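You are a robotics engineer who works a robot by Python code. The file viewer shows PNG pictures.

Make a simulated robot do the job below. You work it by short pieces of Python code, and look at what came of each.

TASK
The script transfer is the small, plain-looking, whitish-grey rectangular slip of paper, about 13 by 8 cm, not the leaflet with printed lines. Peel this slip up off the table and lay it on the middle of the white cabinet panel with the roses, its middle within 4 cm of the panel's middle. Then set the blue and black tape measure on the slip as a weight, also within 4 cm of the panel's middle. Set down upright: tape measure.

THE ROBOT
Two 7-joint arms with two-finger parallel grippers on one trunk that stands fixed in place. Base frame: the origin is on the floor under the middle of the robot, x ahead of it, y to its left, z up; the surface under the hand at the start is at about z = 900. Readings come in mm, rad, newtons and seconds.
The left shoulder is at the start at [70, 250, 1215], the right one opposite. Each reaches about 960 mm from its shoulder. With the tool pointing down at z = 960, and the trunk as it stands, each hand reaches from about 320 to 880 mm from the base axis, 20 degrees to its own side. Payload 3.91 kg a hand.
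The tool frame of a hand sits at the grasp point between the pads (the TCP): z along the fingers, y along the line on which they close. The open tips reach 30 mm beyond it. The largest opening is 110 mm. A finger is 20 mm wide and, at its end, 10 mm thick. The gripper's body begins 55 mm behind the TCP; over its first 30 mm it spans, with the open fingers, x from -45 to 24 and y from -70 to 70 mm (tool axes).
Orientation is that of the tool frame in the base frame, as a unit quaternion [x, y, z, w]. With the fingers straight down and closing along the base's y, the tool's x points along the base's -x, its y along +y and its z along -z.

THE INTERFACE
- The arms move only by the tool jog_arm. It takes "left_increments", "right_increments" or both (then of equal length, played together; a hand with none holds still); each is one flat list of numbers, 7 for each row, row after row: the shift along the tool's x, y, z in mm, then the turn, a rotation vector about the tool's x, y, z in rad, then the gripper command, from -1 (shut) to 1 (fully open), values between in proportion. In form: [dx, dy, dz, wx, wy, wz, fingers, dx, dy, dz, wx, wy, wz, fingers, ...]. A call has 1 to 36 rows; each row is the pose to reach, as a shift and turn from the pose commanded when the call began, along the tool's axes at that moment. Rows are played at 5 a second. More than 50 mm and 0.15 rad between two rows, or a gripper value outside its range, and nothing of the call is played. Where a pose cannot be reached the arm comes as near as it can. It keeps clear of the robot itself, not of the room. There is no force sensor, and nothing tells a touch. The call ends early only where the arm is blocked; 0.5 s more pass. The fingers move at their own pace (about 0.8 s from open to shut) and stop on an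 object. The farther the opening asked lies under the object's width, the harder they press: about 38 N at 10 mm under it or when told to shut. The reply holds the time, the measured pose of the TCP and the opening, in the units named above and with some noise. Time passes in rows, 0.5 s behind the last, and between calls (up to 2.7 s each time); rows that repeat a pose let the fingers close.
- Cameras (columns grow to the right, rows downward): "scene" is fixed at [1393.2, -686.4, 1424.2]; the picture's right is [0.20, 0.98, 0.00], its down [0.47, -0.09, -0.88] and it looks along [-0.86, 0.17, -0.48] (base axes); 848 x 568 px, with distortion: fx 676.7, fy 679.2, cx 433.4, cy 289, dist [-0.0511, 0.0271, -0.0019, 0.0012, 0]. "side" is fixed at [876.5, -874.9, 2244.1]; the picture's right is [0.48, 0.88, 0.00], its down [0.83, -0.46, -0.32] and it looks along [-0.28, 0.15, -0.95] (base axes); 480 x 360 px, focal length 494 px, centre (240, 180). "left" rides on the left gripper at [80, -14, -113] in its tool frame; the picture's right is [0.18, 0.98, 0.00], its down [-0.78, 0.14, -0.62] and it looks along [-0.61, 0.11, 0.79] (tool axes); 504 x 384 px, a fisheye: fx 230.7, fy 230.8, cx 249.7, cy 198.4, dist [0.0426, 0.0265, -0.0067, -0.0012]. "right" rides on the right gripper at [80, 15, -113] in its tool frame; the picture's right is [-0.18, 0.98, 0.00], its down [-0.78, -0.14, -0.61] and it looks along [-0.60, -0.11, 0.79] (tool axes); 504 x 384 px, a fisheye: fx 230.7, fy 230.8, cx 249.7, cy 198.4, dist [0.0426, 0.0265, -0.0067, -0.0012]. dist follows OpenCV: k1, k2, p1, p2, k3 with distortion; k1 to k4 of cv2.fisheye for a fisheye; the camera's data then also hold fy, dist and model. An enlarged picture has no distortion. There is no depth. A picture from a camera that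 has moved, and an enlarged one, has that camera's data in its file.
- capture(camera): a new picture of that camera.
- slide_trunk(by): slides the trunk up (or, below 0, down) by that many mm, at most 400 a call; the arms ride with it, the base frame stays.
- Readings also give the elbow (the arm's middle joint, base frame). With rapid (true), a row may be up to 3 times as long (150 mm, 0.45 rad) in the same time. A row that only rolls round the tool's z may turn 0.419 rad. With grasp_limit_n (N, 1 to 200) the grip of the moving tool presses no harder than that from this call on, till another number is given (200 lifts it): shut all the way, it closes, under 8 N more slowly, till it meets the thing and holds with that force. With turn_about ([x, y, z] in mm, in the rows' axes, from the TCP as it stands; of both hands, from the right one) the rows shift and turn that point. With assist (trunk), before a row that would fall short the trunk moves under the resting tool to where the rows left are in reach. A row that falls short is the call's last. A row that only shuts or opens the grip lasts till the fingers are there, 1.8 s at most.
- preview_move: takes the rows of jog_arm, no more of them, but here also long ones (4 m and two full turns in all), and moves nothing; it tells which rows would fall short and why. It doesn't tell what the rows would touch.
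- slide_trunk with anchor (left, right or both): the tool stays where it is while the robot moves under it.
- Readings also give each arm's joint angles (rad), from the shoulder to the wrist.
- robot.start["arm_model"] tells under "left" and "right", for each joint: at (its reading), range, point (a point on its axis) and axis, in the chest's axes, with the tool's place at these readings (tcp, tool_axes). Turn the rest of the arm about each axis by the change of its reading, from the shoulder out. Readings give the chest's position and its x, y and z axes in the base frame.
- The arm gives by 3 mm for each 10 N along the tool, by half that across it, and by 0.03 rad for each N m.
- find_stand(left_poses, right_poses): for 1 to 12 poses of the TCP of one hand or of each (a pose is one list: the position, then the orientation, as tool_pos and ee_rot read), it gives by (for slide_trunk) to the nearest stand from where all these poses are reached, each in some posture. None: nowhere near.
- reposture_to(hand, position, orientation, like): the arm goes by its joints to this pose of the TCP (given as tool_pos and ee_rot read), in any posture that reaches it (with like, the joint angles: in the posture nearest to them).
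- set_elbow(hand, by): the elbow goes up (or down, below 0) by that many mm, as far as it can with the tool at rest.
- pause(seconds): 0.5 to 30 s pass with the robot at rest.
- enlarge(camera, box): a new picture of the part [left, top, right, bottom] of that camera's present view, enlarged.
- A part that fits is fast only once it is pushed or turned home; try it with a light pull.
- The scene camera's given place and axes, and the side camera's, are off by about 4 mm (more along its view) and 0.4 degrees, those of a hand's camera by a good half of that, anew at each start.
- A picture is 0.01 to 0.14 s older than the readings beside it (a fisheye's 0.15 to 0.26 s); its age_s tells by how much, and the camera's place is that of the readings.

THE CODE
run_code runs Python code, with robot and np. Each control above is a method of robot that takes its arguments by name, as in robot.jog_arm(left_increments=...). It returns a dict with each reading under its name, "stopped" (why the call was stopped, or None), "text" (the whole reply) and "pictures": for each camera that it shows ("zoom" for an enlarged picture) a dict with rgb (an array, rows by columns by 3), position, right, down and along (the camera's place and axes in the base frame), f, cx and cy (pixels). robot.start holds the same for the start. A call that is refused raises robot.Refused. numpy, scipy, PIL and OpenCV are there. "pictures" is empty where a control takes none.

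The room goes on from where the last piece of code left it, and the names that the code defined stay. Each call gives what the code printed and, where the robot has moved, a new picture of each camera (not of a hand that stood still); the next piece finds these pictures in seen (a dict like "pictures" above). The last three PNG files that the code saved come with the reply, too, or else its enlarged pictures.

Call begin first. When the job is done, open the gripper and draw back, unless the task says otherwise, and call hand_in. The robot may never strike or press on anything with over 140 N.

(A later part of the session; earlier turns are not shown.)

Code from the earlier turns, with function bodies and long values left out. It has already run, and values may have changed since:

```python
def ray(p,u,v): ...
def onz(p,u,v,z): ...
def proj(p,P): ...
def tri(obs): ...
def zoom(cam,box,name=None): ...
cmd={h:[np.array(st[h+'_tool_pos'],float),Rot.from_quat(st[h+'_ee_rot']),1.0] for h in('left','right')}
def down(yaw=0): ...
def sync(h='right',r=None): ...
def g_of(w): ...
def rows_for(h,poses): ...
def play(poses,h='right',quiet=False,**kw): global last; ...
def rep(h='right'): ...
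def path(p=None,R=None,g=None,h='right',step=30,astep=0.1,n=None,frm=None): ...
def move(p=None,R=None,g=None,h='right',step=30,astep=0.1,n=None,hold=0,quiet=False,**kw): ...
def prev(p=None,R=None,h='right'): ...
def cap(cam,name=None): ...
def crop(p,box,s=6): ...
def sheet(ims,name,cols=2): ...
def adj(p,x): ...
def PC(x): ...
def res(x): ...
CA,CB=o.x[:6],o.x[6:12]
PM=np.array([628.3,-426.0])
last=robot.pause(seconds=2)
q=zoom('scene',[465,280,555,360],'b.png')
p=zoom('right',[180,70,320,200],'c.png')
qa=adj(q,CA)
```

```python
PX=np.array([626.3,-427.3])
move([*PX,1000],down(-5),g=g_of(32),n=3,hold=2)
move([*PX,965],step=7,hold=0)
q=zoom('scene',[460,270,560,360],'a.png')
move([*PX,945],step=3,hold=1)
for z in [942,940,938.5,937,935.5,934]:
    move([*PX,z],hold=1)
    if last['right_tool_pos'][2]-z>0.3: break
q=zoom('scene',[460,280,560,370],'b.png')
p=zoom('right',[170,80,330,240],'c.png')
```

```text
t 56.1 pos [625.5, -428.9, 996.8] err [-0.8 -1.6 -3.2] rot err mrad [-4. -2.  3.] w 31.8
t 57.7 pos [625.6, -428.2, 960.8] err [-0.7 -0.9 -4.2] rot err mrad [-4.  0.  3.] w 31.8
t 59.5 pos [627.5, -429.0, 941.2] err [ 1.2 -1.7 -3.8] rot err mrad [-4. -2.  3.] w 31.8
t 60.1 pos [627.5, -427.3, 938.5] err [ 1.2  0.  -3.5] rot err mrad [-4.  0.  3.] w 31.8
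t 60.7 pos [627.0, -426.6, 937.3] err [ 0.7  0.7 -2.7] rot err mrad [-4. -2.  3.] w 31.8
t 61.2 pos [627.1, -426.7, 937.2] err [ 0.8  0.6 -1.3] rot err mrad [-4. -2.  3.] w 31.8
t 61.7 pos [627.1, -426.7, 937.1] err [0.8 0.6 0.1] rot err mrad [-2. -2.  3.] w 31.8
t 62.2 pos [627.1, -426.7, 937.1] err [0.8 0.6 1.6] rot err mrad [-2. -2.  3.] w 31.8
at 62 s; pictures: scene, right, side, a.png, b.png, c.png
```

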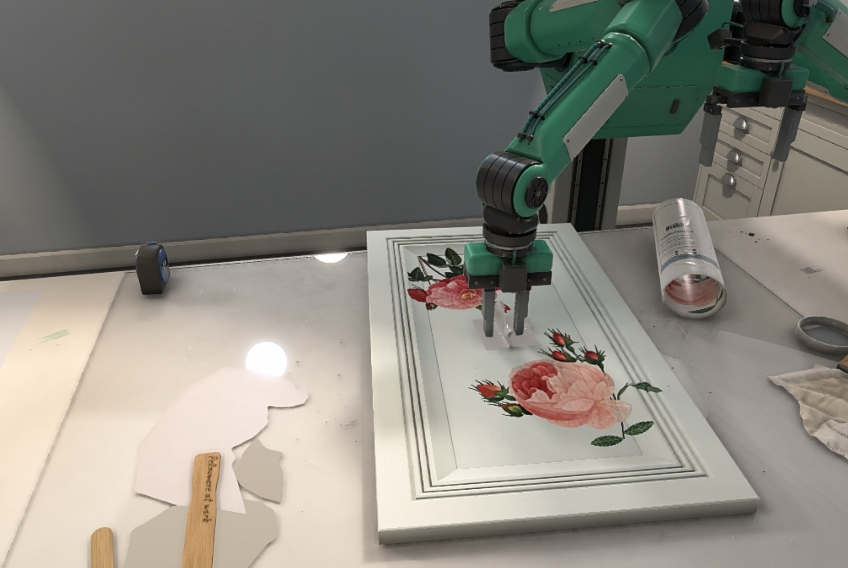

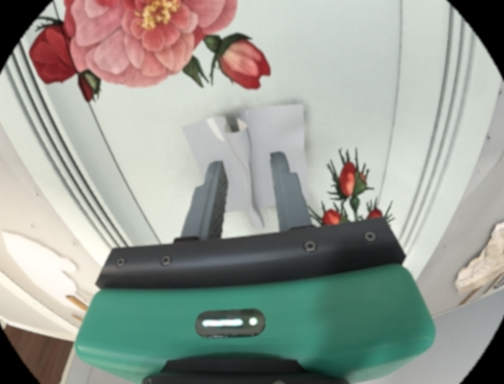

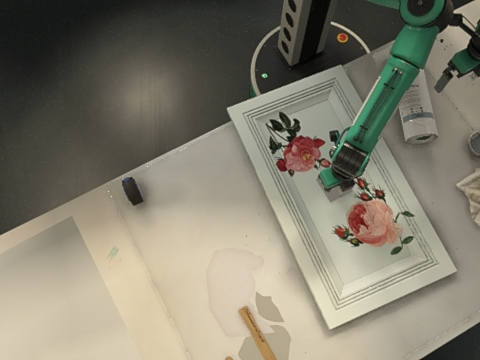

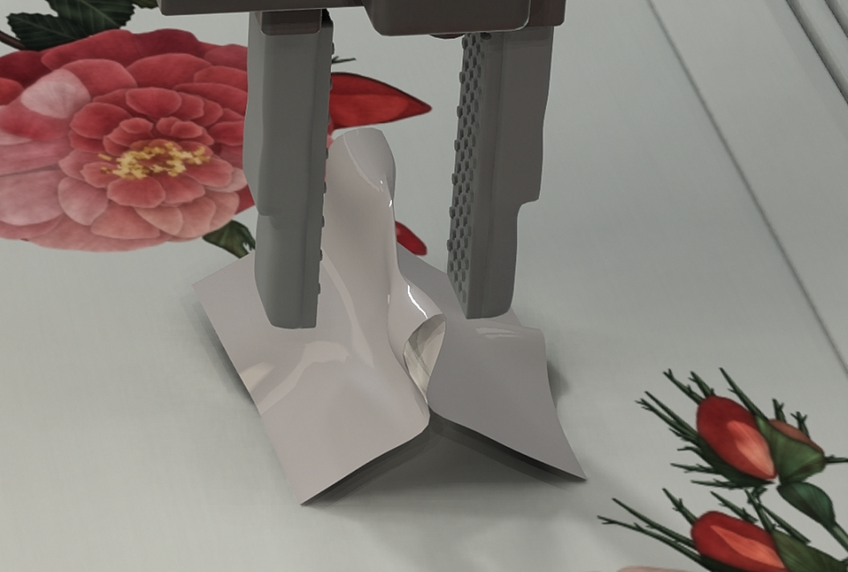

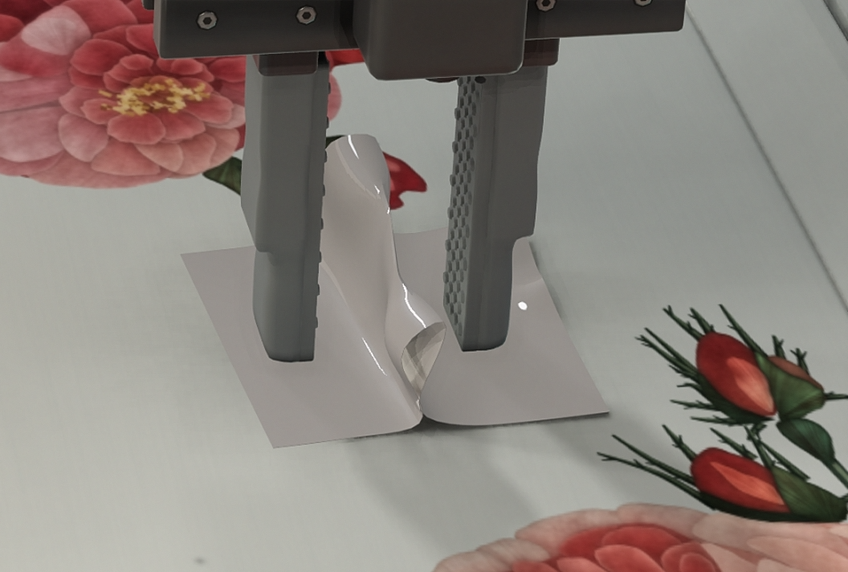

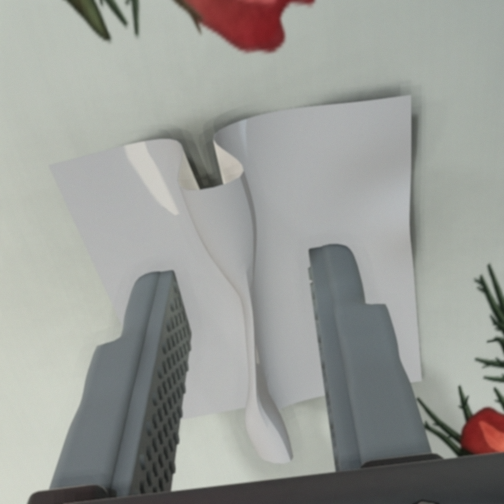

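```python
move([*PX,936.3],hold=0)
move(g=g_of(44),n=3,hold=1)
q=zoom('scene',[455,280,565,370],'a.png')
move(g=g_of(56),n=3,hold=1)
q=zoom('scene',[455,280,565,370],'b.png')
p=zoom('right',[160,80,340,240],'c.png')
```

```text
t 62.6 pos [627.2, -426.7, 937.1] err [0.9 0.6 0.8] rot err mrad [-2. -2.  3.] w 31.8
t 63.8 pos [627.6, -428.5, 936.7] err [ 1.3 -1.2  0.4] rot err mrad [-2.  0.  5.] w 43.6
t 69.6 pos [627.7, -428.5, 936.7] err [ 1.4 -1.2  0.4] rot err mrad [-2. -4.  5.] w 56.1
at 70 s; pictures: scene, right, side, a.png, b.png, c.png
```

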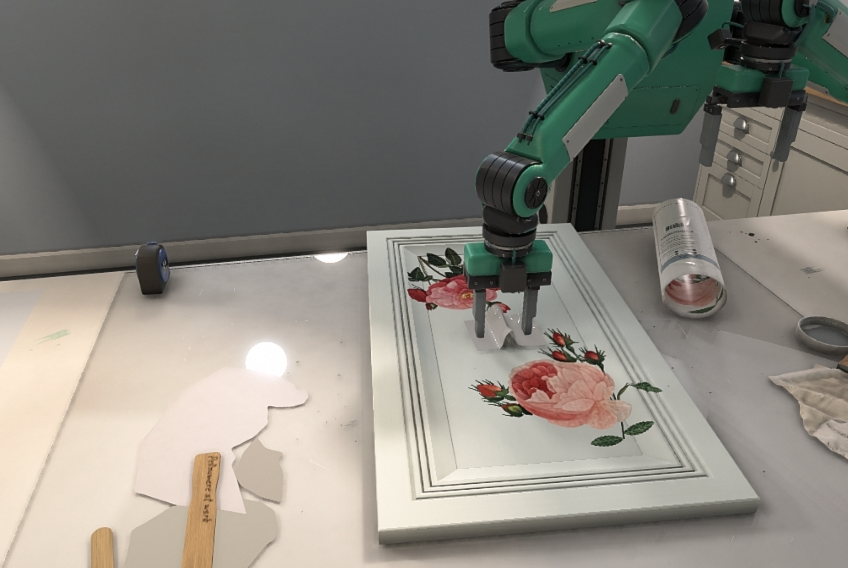

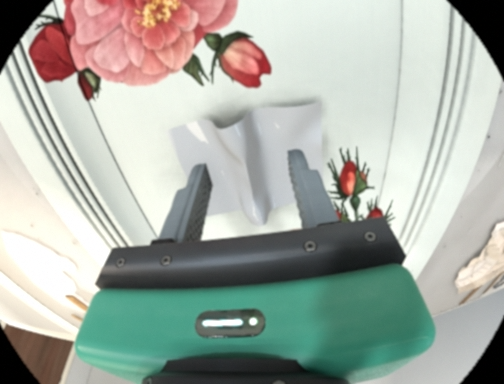

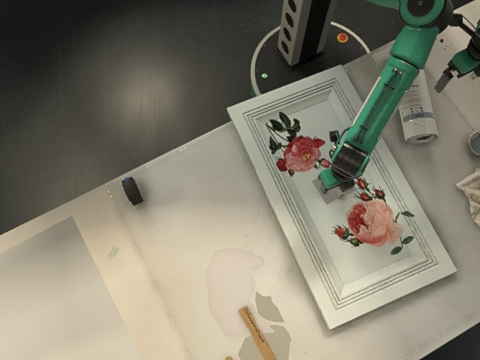

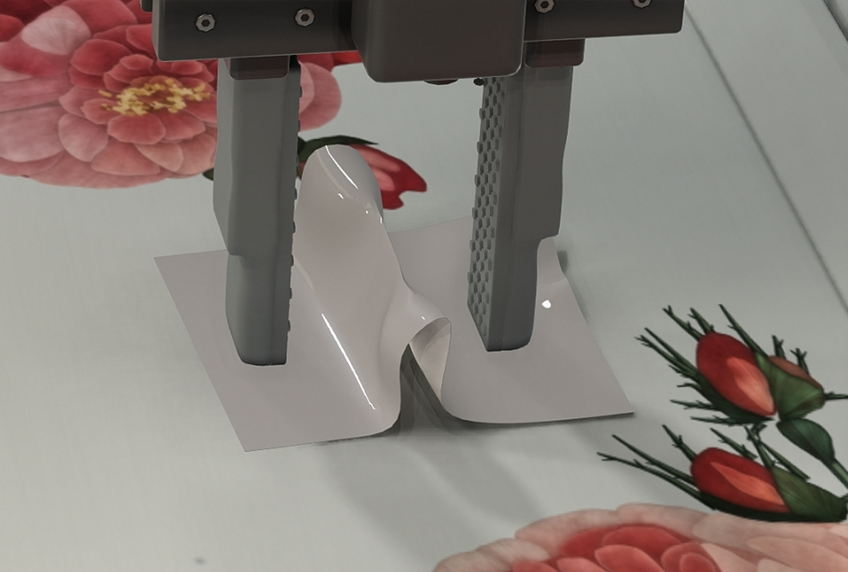

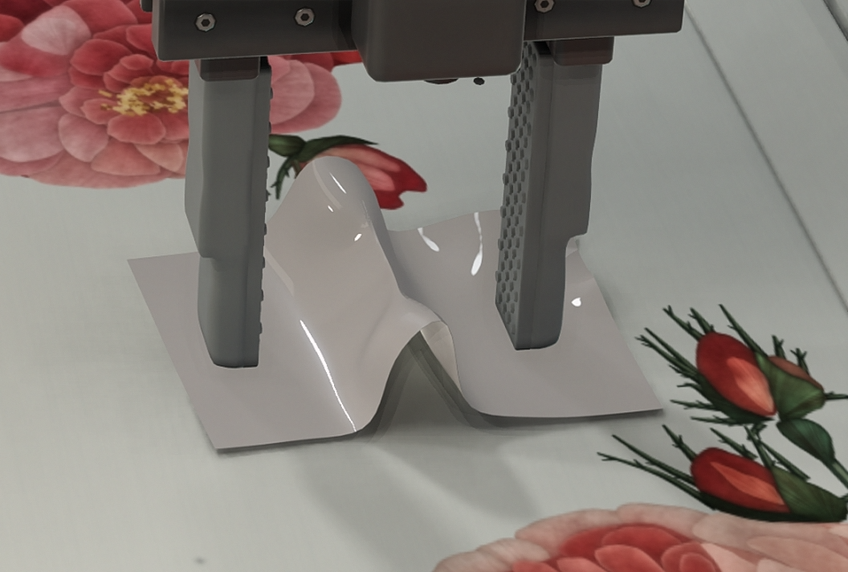

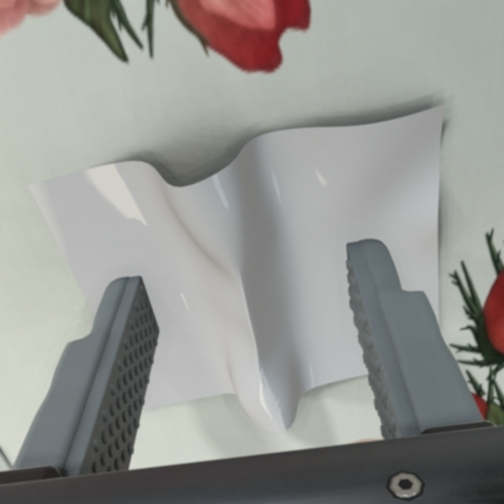

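```python
move(g=g_of(68),n=3,hold=1)
q=zoom('scene',[450,280,570,370],'a.png')
move(g=g_of(78),n=3,hold=1)
q=zoom('scene',[450,280,570,370],'b.png')
p=zoom('right',[140,80,360,240],'c.png')
```

```text
t 70.7 pos [627.5, -428.3, 936.7] err [ 1.2 -1.   0.4] rot err mrad [-0. -4.  7.] w 67.6
t 71.7 pos [627.4, -428.4, 936.7] err [ 1.1 -1.1  0.4] rot err mrad [-0. -4.  7.] w 77.4
at 72 s; pictures: scene, right, side, a.png, b.png, c.png
```

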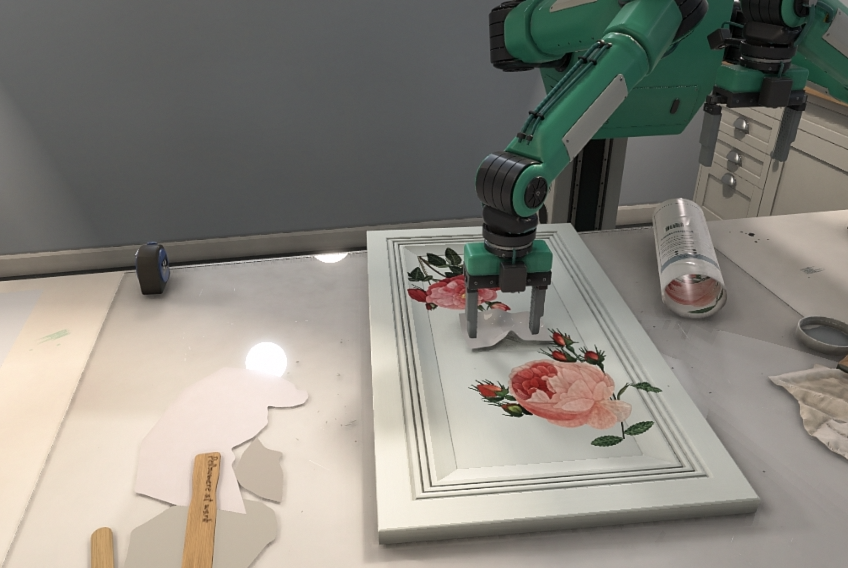

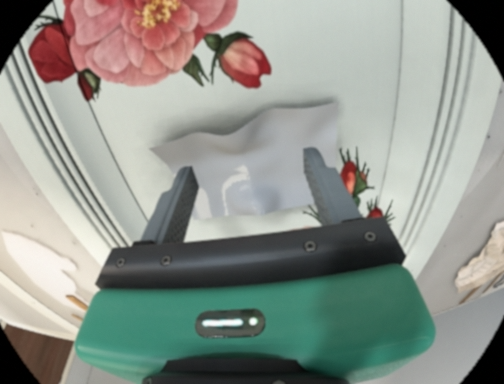

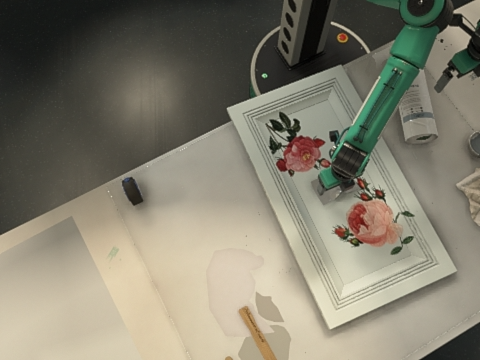

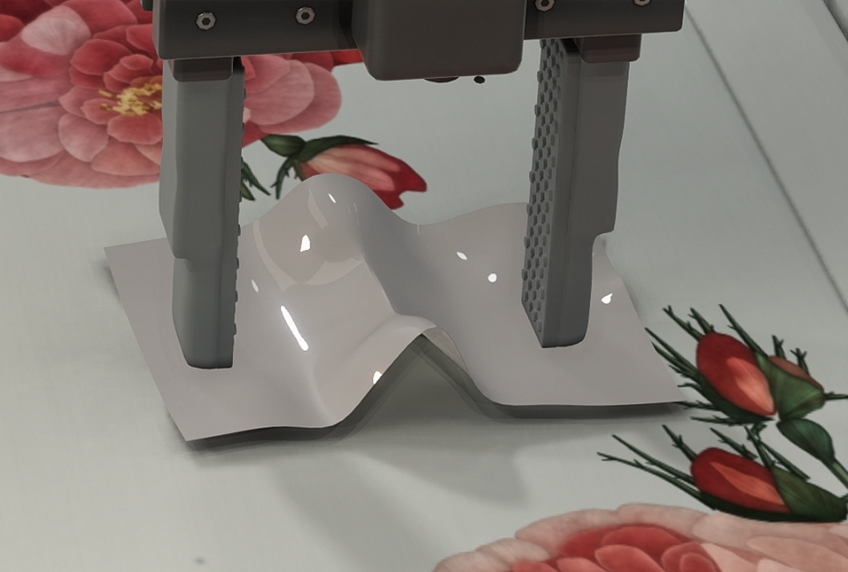

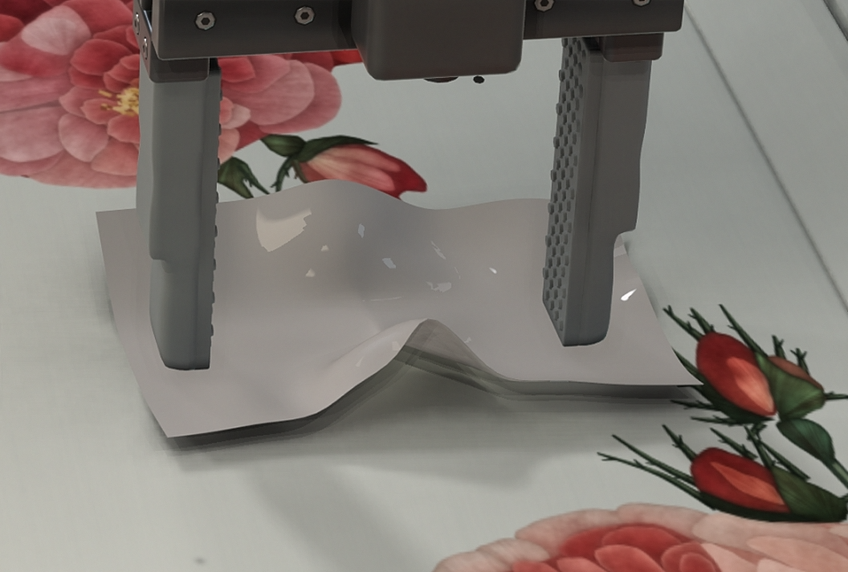

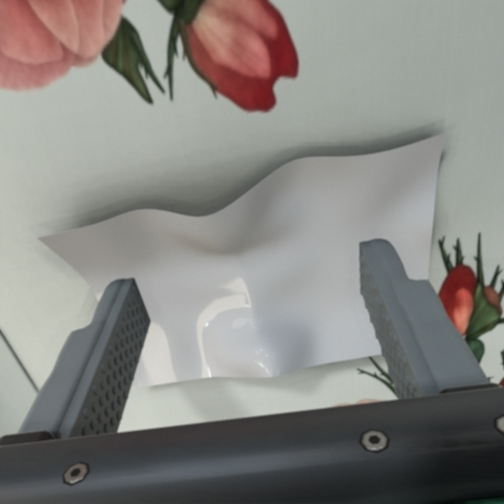

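```python
move(g=g_of(83),n=1,hold=3)
q=zoom('scene',[450,280,570,370],'a.png')
move([*PX,946],step=2,hold=0)
move([*PX,1000],step=10,hold=3)
q=zoom('scene',[450,280,570,370],'b.png')
p=zoom('right',[160,60,340,200],'c.png')
```

```text
t 72.9 pos [627.5, -428.5, 936.7] err [ 1.2 -1.2  0.4] rot err mrad [-0. -4.  7.] w 81.8
t 74.2 pos [626.9, -426.9, 942.4] err [ 0.6  0.4 -3.6] rot err mrad [-0. -4.  7.] w 82.5
t 76.1 pos [626.7, -427.4, 996.5] err [ 0.4 -0.1 -3.5] rot err mrad [-0. -2.  7.] w 82.5
at 76 s; pictures: scene, right, side, a.png, b.png, c.png
```

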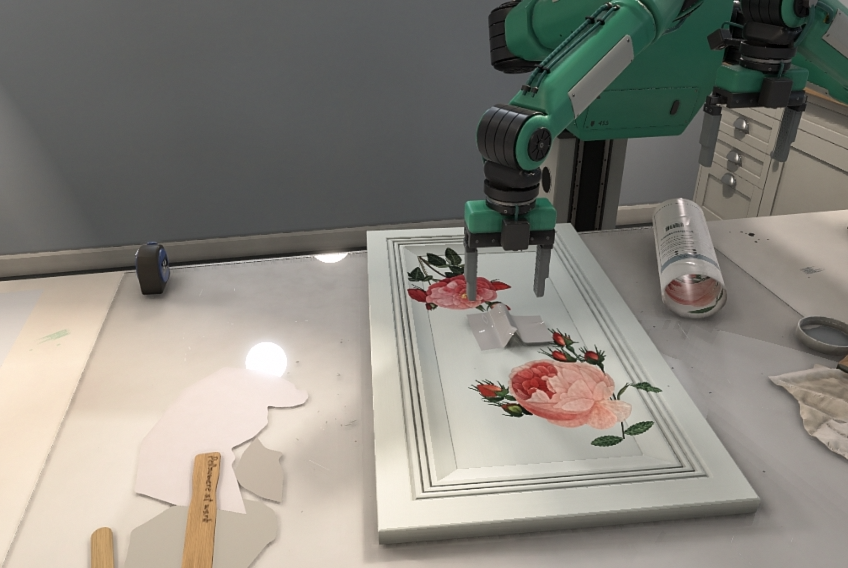

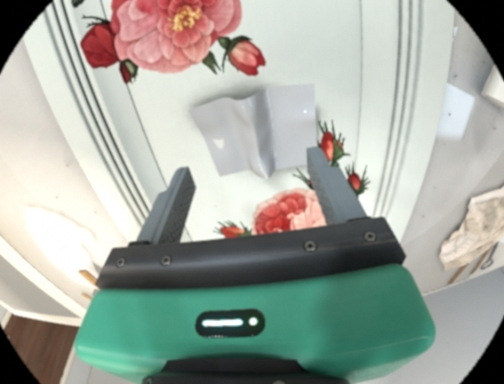

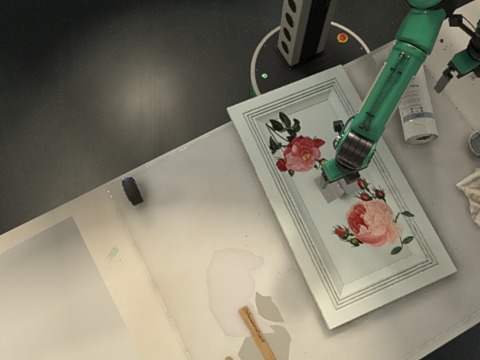

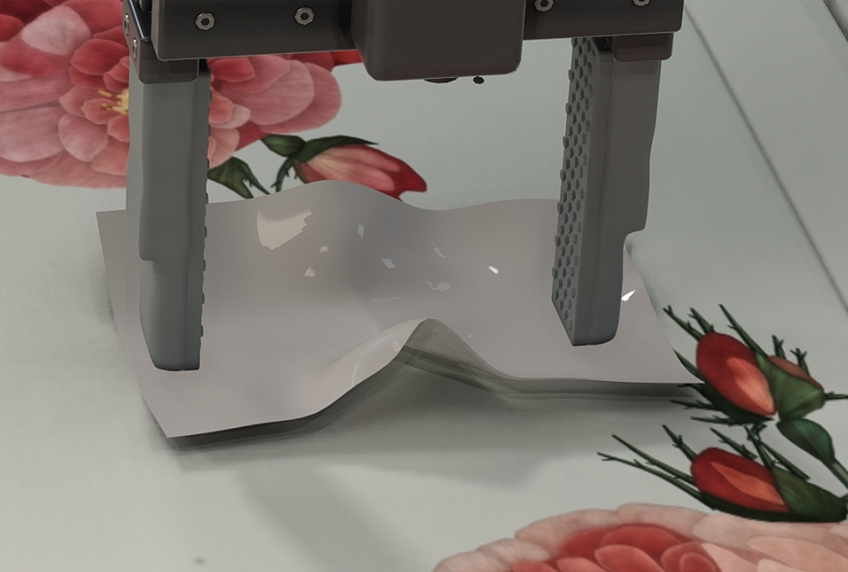

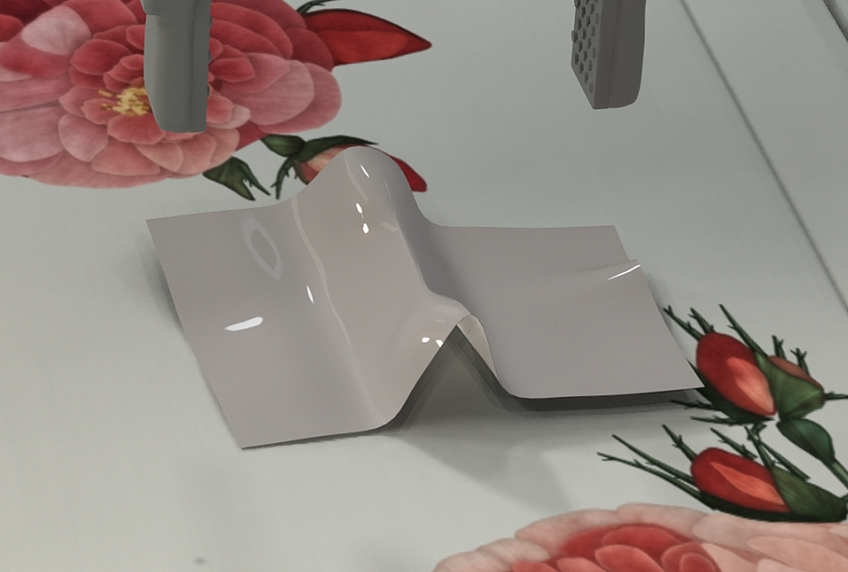

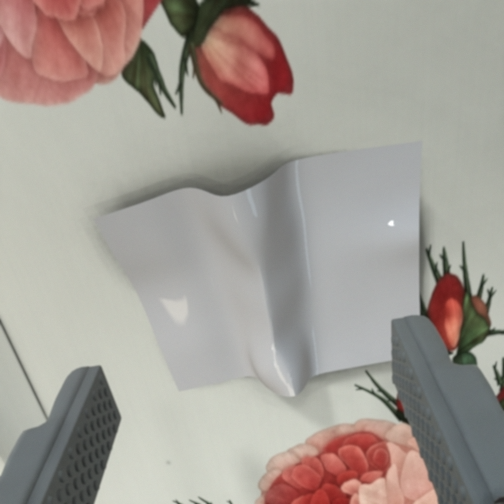

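```python
qa=adj(q,CA)
for nm,a,b in [('rear-right',(97,217),(147,220)),('rear-left',(421,143),(615,226)),('front-left',(420,358),(702,387)),('front-right',(179,389),(243,448)),('ridge rear',(228,195),(360,147)),('ridge front',(291,396),(467,315)),('base rear left',(298,160),(440,226)),('base front left',(314,375),(520,397)),('base front right',(252,377),(385,426)),('base rear right',(190,187),(285,201))]:
    print(nm,tri([(p,*a),(qa,*b)]))
print(last['text'])
```

```text
rear-right (array([ 585.6, -471.3,  914.6]), [0.7, 0.7])
rear-left (array([ 593.6, -361.7,  904.8]), [0.7, 0.7])
front-left (array([ 670.6, -369.5,  911.4]), [0.9, 0.9])
front-right (array([ 663.7, -470. ,  904.5]), [0.0, 0.0])
ridge rear (array([ 587.3, -423.7,  929.5]), [0.7, 0.7])
ridge front (array([ 662.4, -421.5,  931. ]), [0.1, 0.1])
base rear left (array([ 587.8, -402. ,  906.1]), [0.8, 0.8])
base front left (array([ 667.5, -410.9,  912.1]), [0.6, 0.6])
base front right (array([ 664.7, -438.2,  906.4]), [0.8, 0.8])
base rear right (array([ 584.6, -438.1,  915.1]), [1.0, 1.0])
time: 76.1
left_tool_pos: [574.0, -65.7, 1145.3]
left_ee_rot: [-0.001, 1.0, 0.001, -0.001]
left_grip_width: 109.8
left_joint angles: [1.477, 0.063, -1.112, 1.452, 1.407, -2.007, 1.33]
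left_elbow: [469.8, 256.9, 1183.5]
right_tool_pos: [626.7, -427.4, 996.5]
right_ee_rot: [0.04, 0.999, 0.0, 0.001]
right_grip_width: 82.5
right_joint angles: [1.957, -0.295, 2.201, 1.55, -1.988, -1.1, -0.955]
right_elbow: [433.2, -147.1, 1349.7]
right joints allow a turn about the tool's z of: [1.047, -2.269]
trunk travel left (down, up): [-650.0, 290.0]
chest position: [5.7, -0.2, 1214.7]
chest axes: [[1.0, 0.0, -0.0047], [0.0, 1.0, 0.0007], [0.0047, -0.0007, 1.0]]
at 76 s; pictures: none, as the robot has not moved
```

```python
def spread(P,yaw,w0,w1,holds=5,name='a.png',zc=936.3):
    move([*P,975],down(yaw),g=g_of(w0),step=15,hold=2,quiet=True)
    move([*P,946],step=5,quiet=True)
    move([*P,zc],step=2,hold=1)
    zoom('scene',[450,280,570,370],'a.png')
    move(g=g_of(w1),n=max(1,int((w1-w0)/3.5)),hold=1)
    robot.pause(seconds=holds)
    zoom('scene',[450,280,570,370],'b.png')
spread([653,-422],-4,50,75,holds=8)
p=zoom('right',[140,40,360,240],'c.png')
```

```text
t 80.4 pos [652.6, -422.0, 936.2] err [-0.4  0.  -0.1] rot err mrad [-0. -4.  2.] w 49.7
t 82.2 pos [652.7, -422.0, 936.2] err [-0.3  0.  -0.1] rot err mrad [-0. -4.  4.] w 74.3
at 90 s; pictures: scene, right, side, a.png, b.png, c.png
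```

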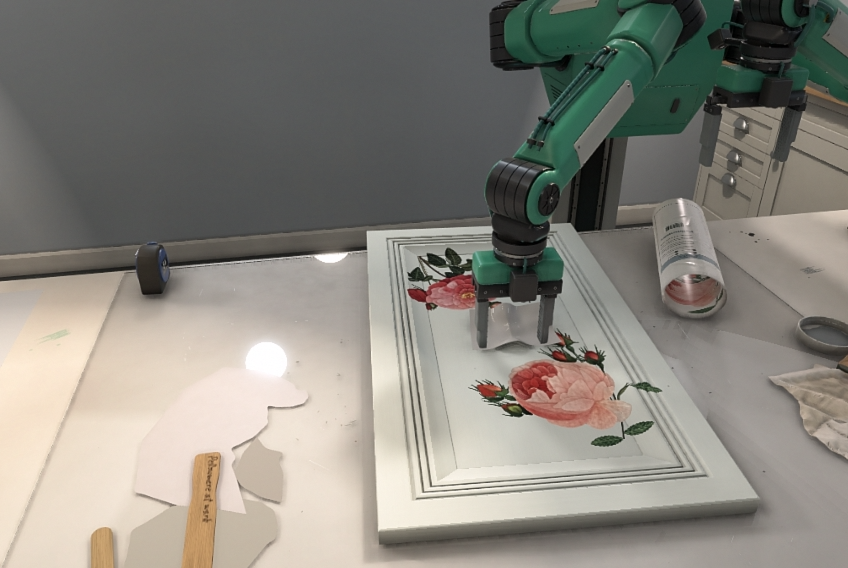

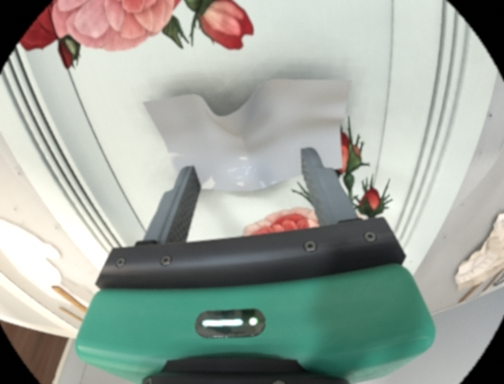

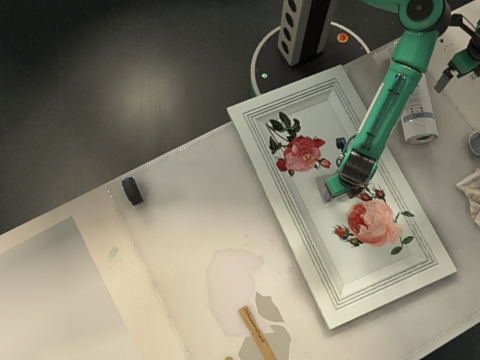

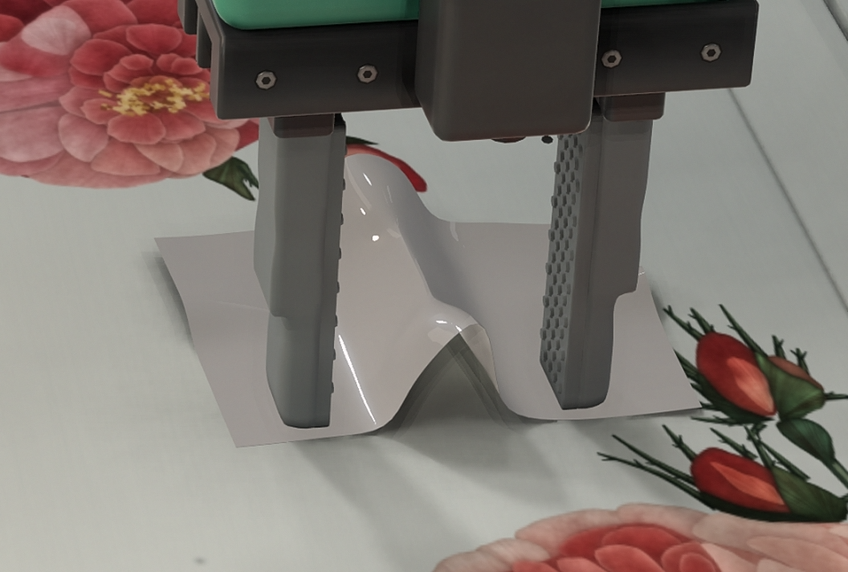

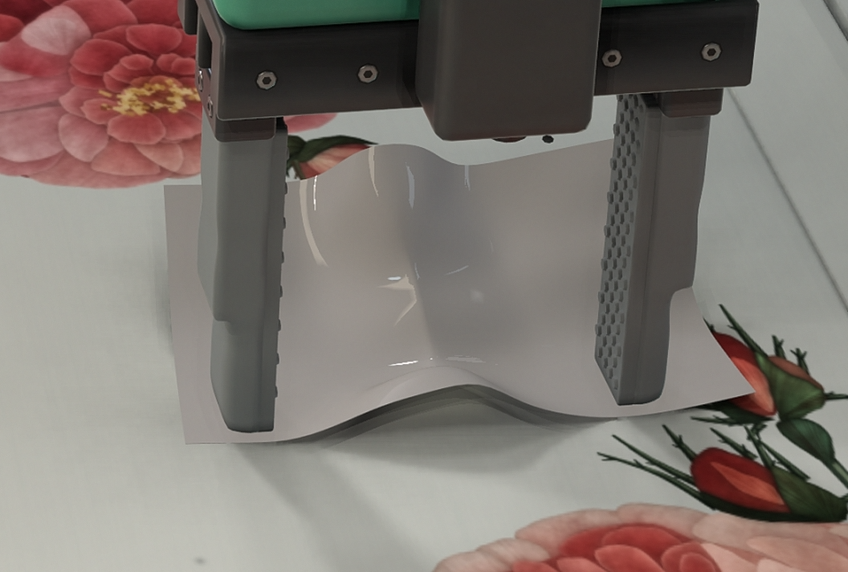

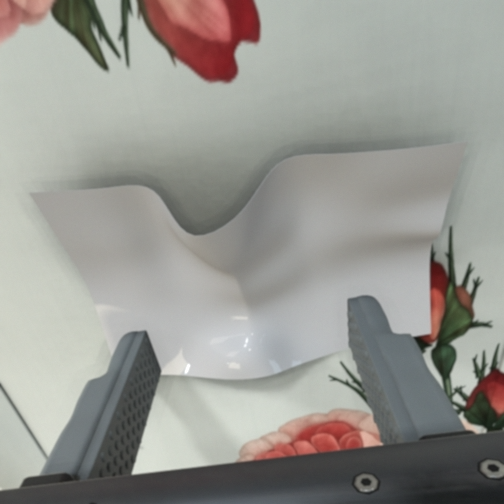

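```python
def liftlook():
    global p,q,qa
    P=cmd['right'][0][:2].copy()
    move([*P,948],step=2,hold=0,quiet=True)
    move([*PX,1000],down(-5),step=10,hold=3)
    q=zoom('scene',[450,280,570,370],'b.png');qa=adj(q,CA)
    p=zoom('right',[160,60,340,200],'c.png')
move([653,-422,950],step=2,hold=0,quiet=True)
move([653,-422,985],step=8,hold=0,quiet=True)
move([*PX,1000],down(-5),step=10,hold=3)
q=zoom('scene',[450,280,570,370],'b.png');qa=adj(q,CA)
p=zoom('right',[160,60,340,200],'c.png')
```

```text
t 94.9 pos [626.6, -427.1, 996.8] err [ 0.3  0.2 -3.2] rot err mrad [-6.  2.  3.] w 74.7
at 95 s; pictures: scene, right, side, b.png, c.png
```

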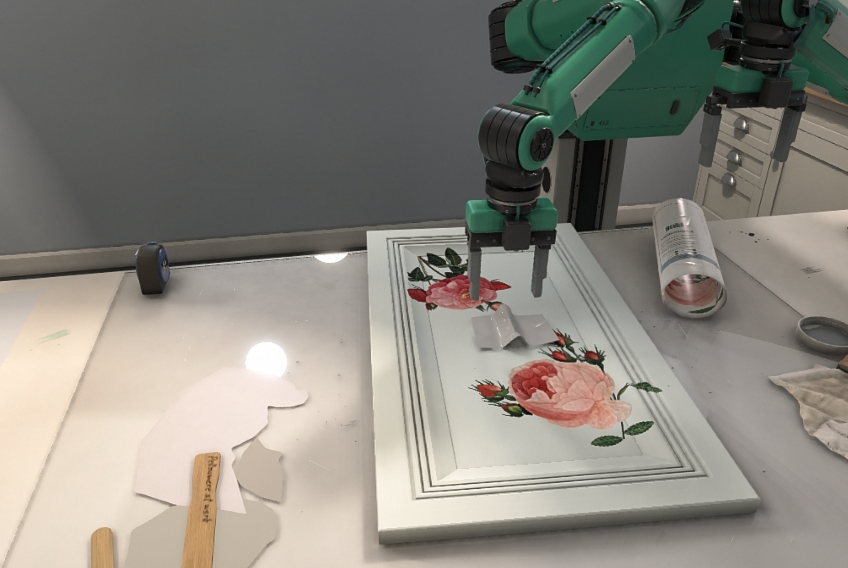

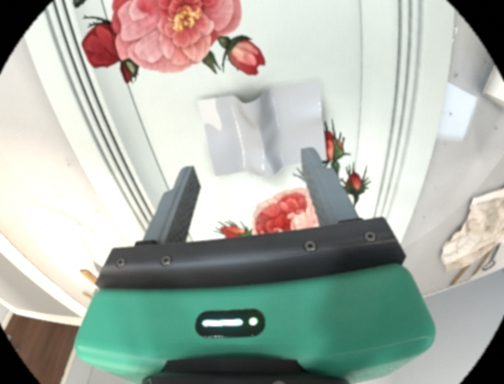

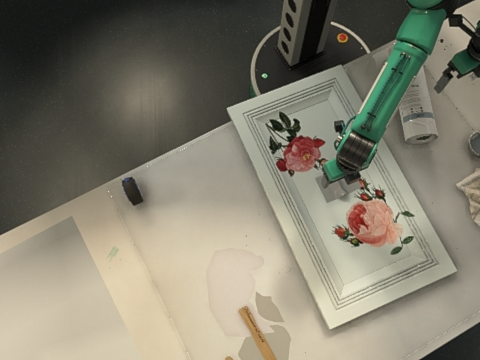

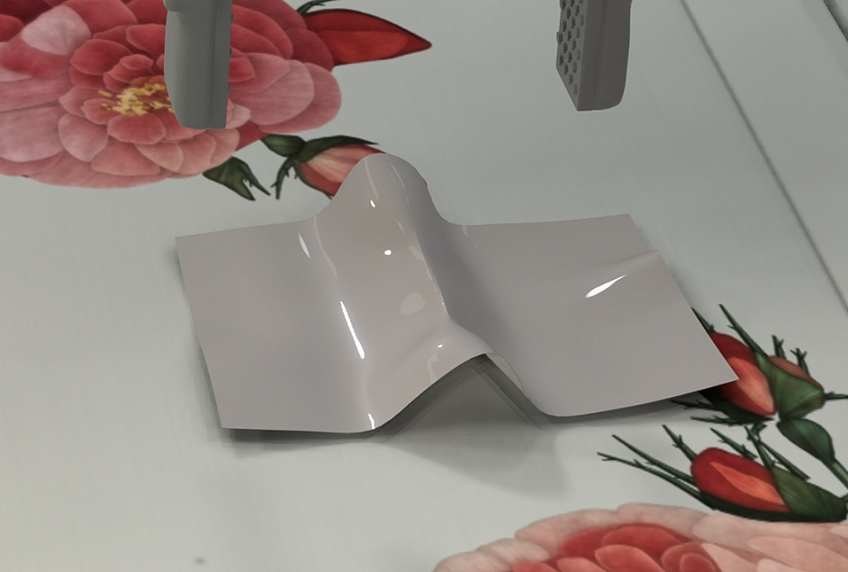

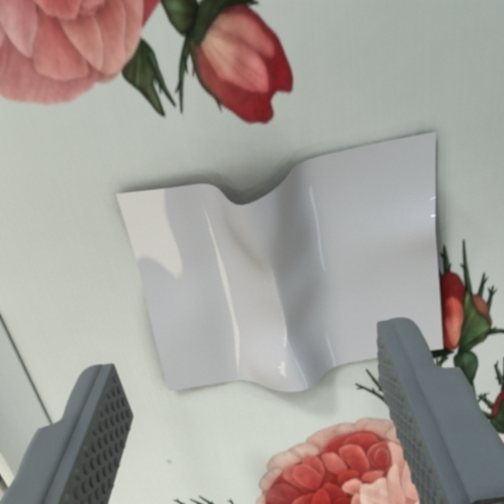

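```python
for nm,a,b in [('rear-right',(117,194),(175,237)),('rear-left',(436,131),(630,214)),('front-left',(443,349),(738,378)),('front-right',(170,390),(222,428)),('ridge rear',(243,204),(385,153)),('ridge front',(297,391),(488,353))]:
    print(nm,tri([(p,*a),(qa,*b)]))
spread([604,-416],-4,52,80,holds=3)
p=zoom('right',[140,80,360,260],'c.png')
```

```text
rear-right (array([ 582.2, -463.6,  907.1]), [0.7, 0.7])
rear-left (array([ 591.5, -356.8,  906.3]), [1.3, 1.3])
front-left (array([ 669. , -360.3,  911.7]), [1.3, 1.3])
front-right (array([ 661.3, -473.3,  908.3]), [0.8, 0.8])
ridge rear (array([ 591.7, -419.1,  929.8]), [0.7, 0.7])
ridge front (array([ 666.5, -418.3,  923.6]), [0.4, 0.4])
t 99.2 pos [604.1, -416.7, 936.6] err [ 0.1 -0.7  0.3] rot err mrad [-0. -6. -0.] w 51.8
t 101.2 pos [604.5, -416.8, 936.6] err [ 0.5 -0.8  0.3] rot err mrad [0. 0. 2.] w 79.6
at 104 s; pictures: scene, right, side, a.png, b.png, c.png
```

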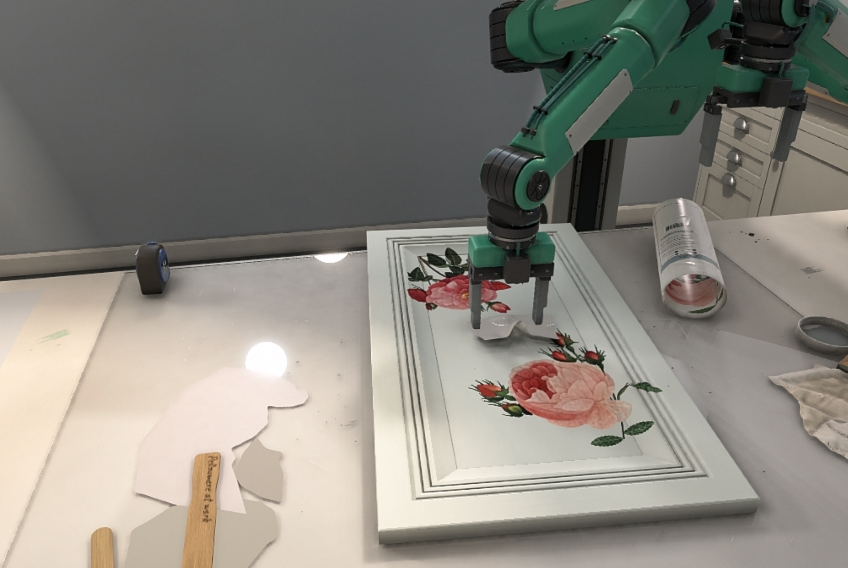

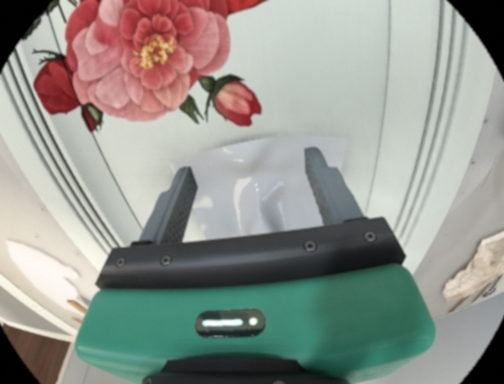

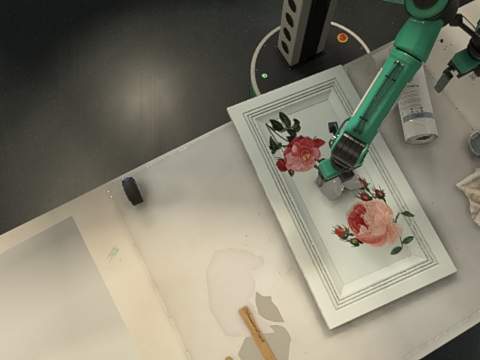

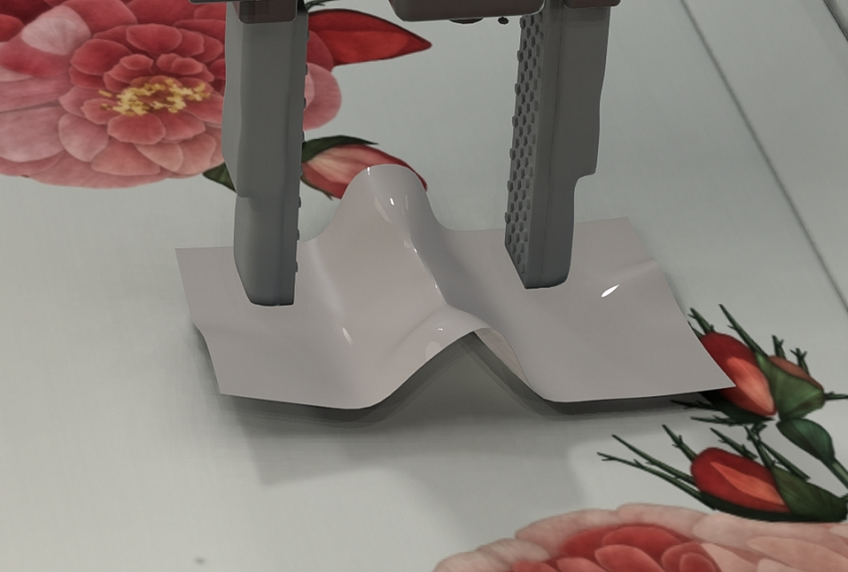

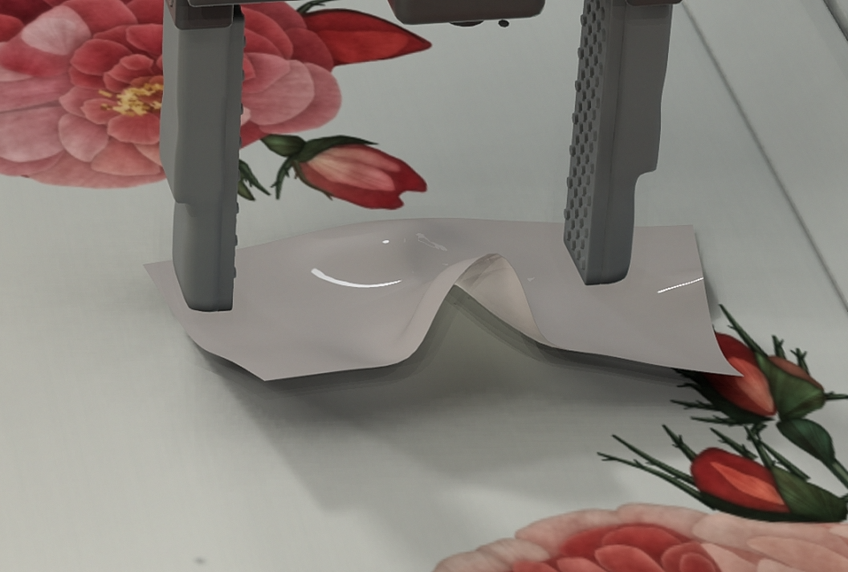

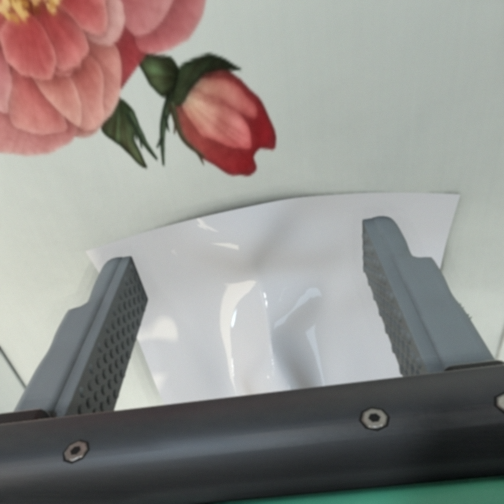

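```python
def liftlook():
    global p,q,qa
    P=cmd['right'][0][:2].copy()
    move([*P,950],step=2,hold=0,quiet=True)
    move([*P,985],step=8,hold=0,quiet=True)
    move([*PX,1000],down(-5),g=g_of(80),step=10,astep=0.12,hold=3)
    q=zoom('scene',[450,280,570,370],'b.png');qa=adj(q,CA)
    p=zoom('right',[160,60,340,200],'c.png')
liftlook()
```

```text
t 108.6 pos [627.3, -427.7, 996.9] err [ 1.  -0.4 -3.1] rot err mrad [-4.  0.  5.] w 79.9
at 109 s; pictures: scene, right, side, b.png, c.png
```

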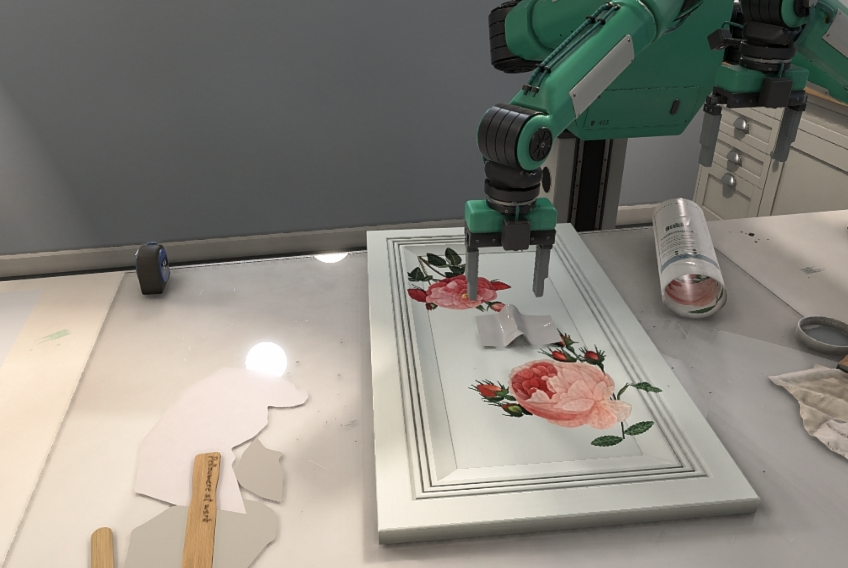

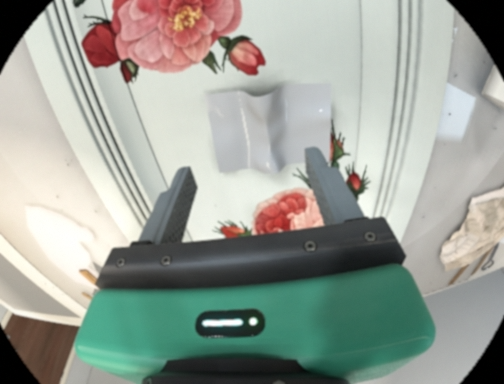

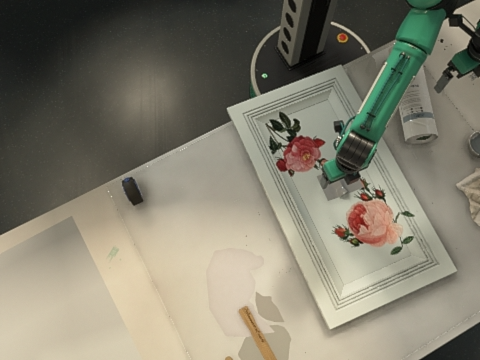

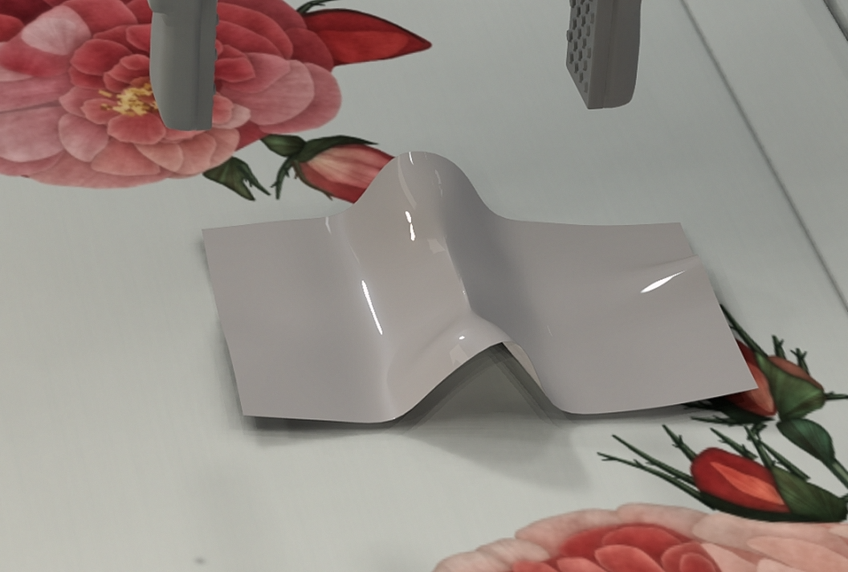

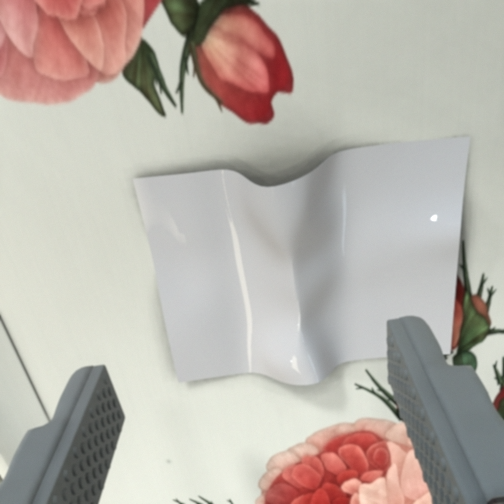

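```python
pts={}
for nm,a,b in [('rear-right',(135,179),(202,229)),('rear-left',(470,135),(680,223)),('front-left',(449,351),(757,389)),('front-right',(179,381),(244,415)),('ridge rear',(272,186),(418,152)),('ridge front',(308,384),(503,342))]:
    pts[nm]=tri([(p,*a),(qa,*b)]);print(nm,pts[nm])
rr=pts['ridge rear'][0];rf=pts['ridge front'][0];mid=(rr+rf)/2
yaw=np.degrees(np.arctan2(*(rf-rr)[[1,0]]));print(mid,yaw)
prev([mid[0],mid[1],1000],down(yaw+90));prev([mid[0],mid[1],1000],down(yaw-90));
```

```text
rear-right (array([ 580. , -456.7,  907.1]), [0.7, 0.7])
rear-left (array([ 596.1, -346.4,  905.4]), [1.2, 1.2])
front-left (array([ 672.4, -357.6,  910.6]), [1.0, 1.0])
front-right (array([ 658.6, -468.2,  909.3]), [0.4, 0.4])
ridge rear (array([ 589.8, -410.4,  927.9]), [0.5, 0.5])
ridge front (array([ 664.7, -414.2,  924.6]), [0.2, 0.2])
[ 627.2 -412.3  926.3] -2.8634857327797234
every row is in reach
every row is in reach
at 109 s; pictures: scene, side
```

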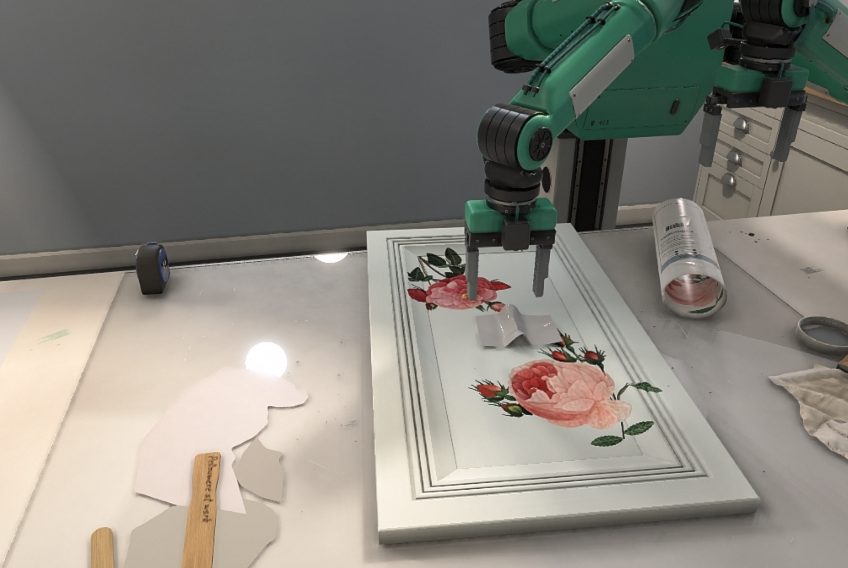

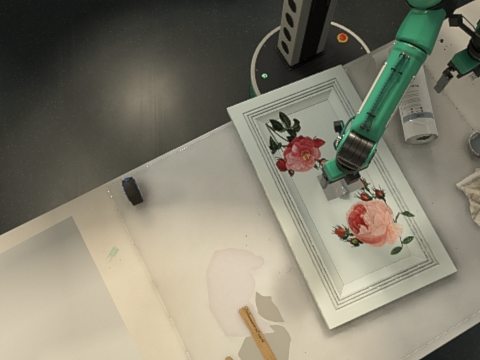

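```python
M=np.array([626.8,-412.5])
move([*M,1000],down(86),g=g_of(36),astep=0.14,hold=2)
move([*M,966],step=8,hold=1)
move([*M,951],step=2.5,hold=1)
zoom('scene',[450,280,570,370],'a.png')
move([*M,944],step=2,hold=1)
zoom('scene',[450,280,570,370],'b.png')
p=zoom('right',[150,60,350,240],'c.png')
```

```text
t 111.9 pos [627.2, -411.7, 995.9] err [ 0.4  0.8 -4.1] rot err mrad [-6. -3. -1.] w 36.0
t 113.9 pos [628.6, -412.7, 965.1] err [ 1.8 -0.2 -0.9] rot err mrad [-6. -3. -1.] w 36.0
t 115.4 pos [627.7, -411.2, 948.1] err [ 0.9  1.3 -2.9] rot err mrad [-6. -3. -1.] w 36.0
t 116.7 pos [627.7, -412.2, 942.1] err [ 0.9  0.3 -1.9] rot err mrad [-6. -3. -1.] w 36.0
at 117 s; pictures: scene, right, side, a.png, b.png, c.png
```

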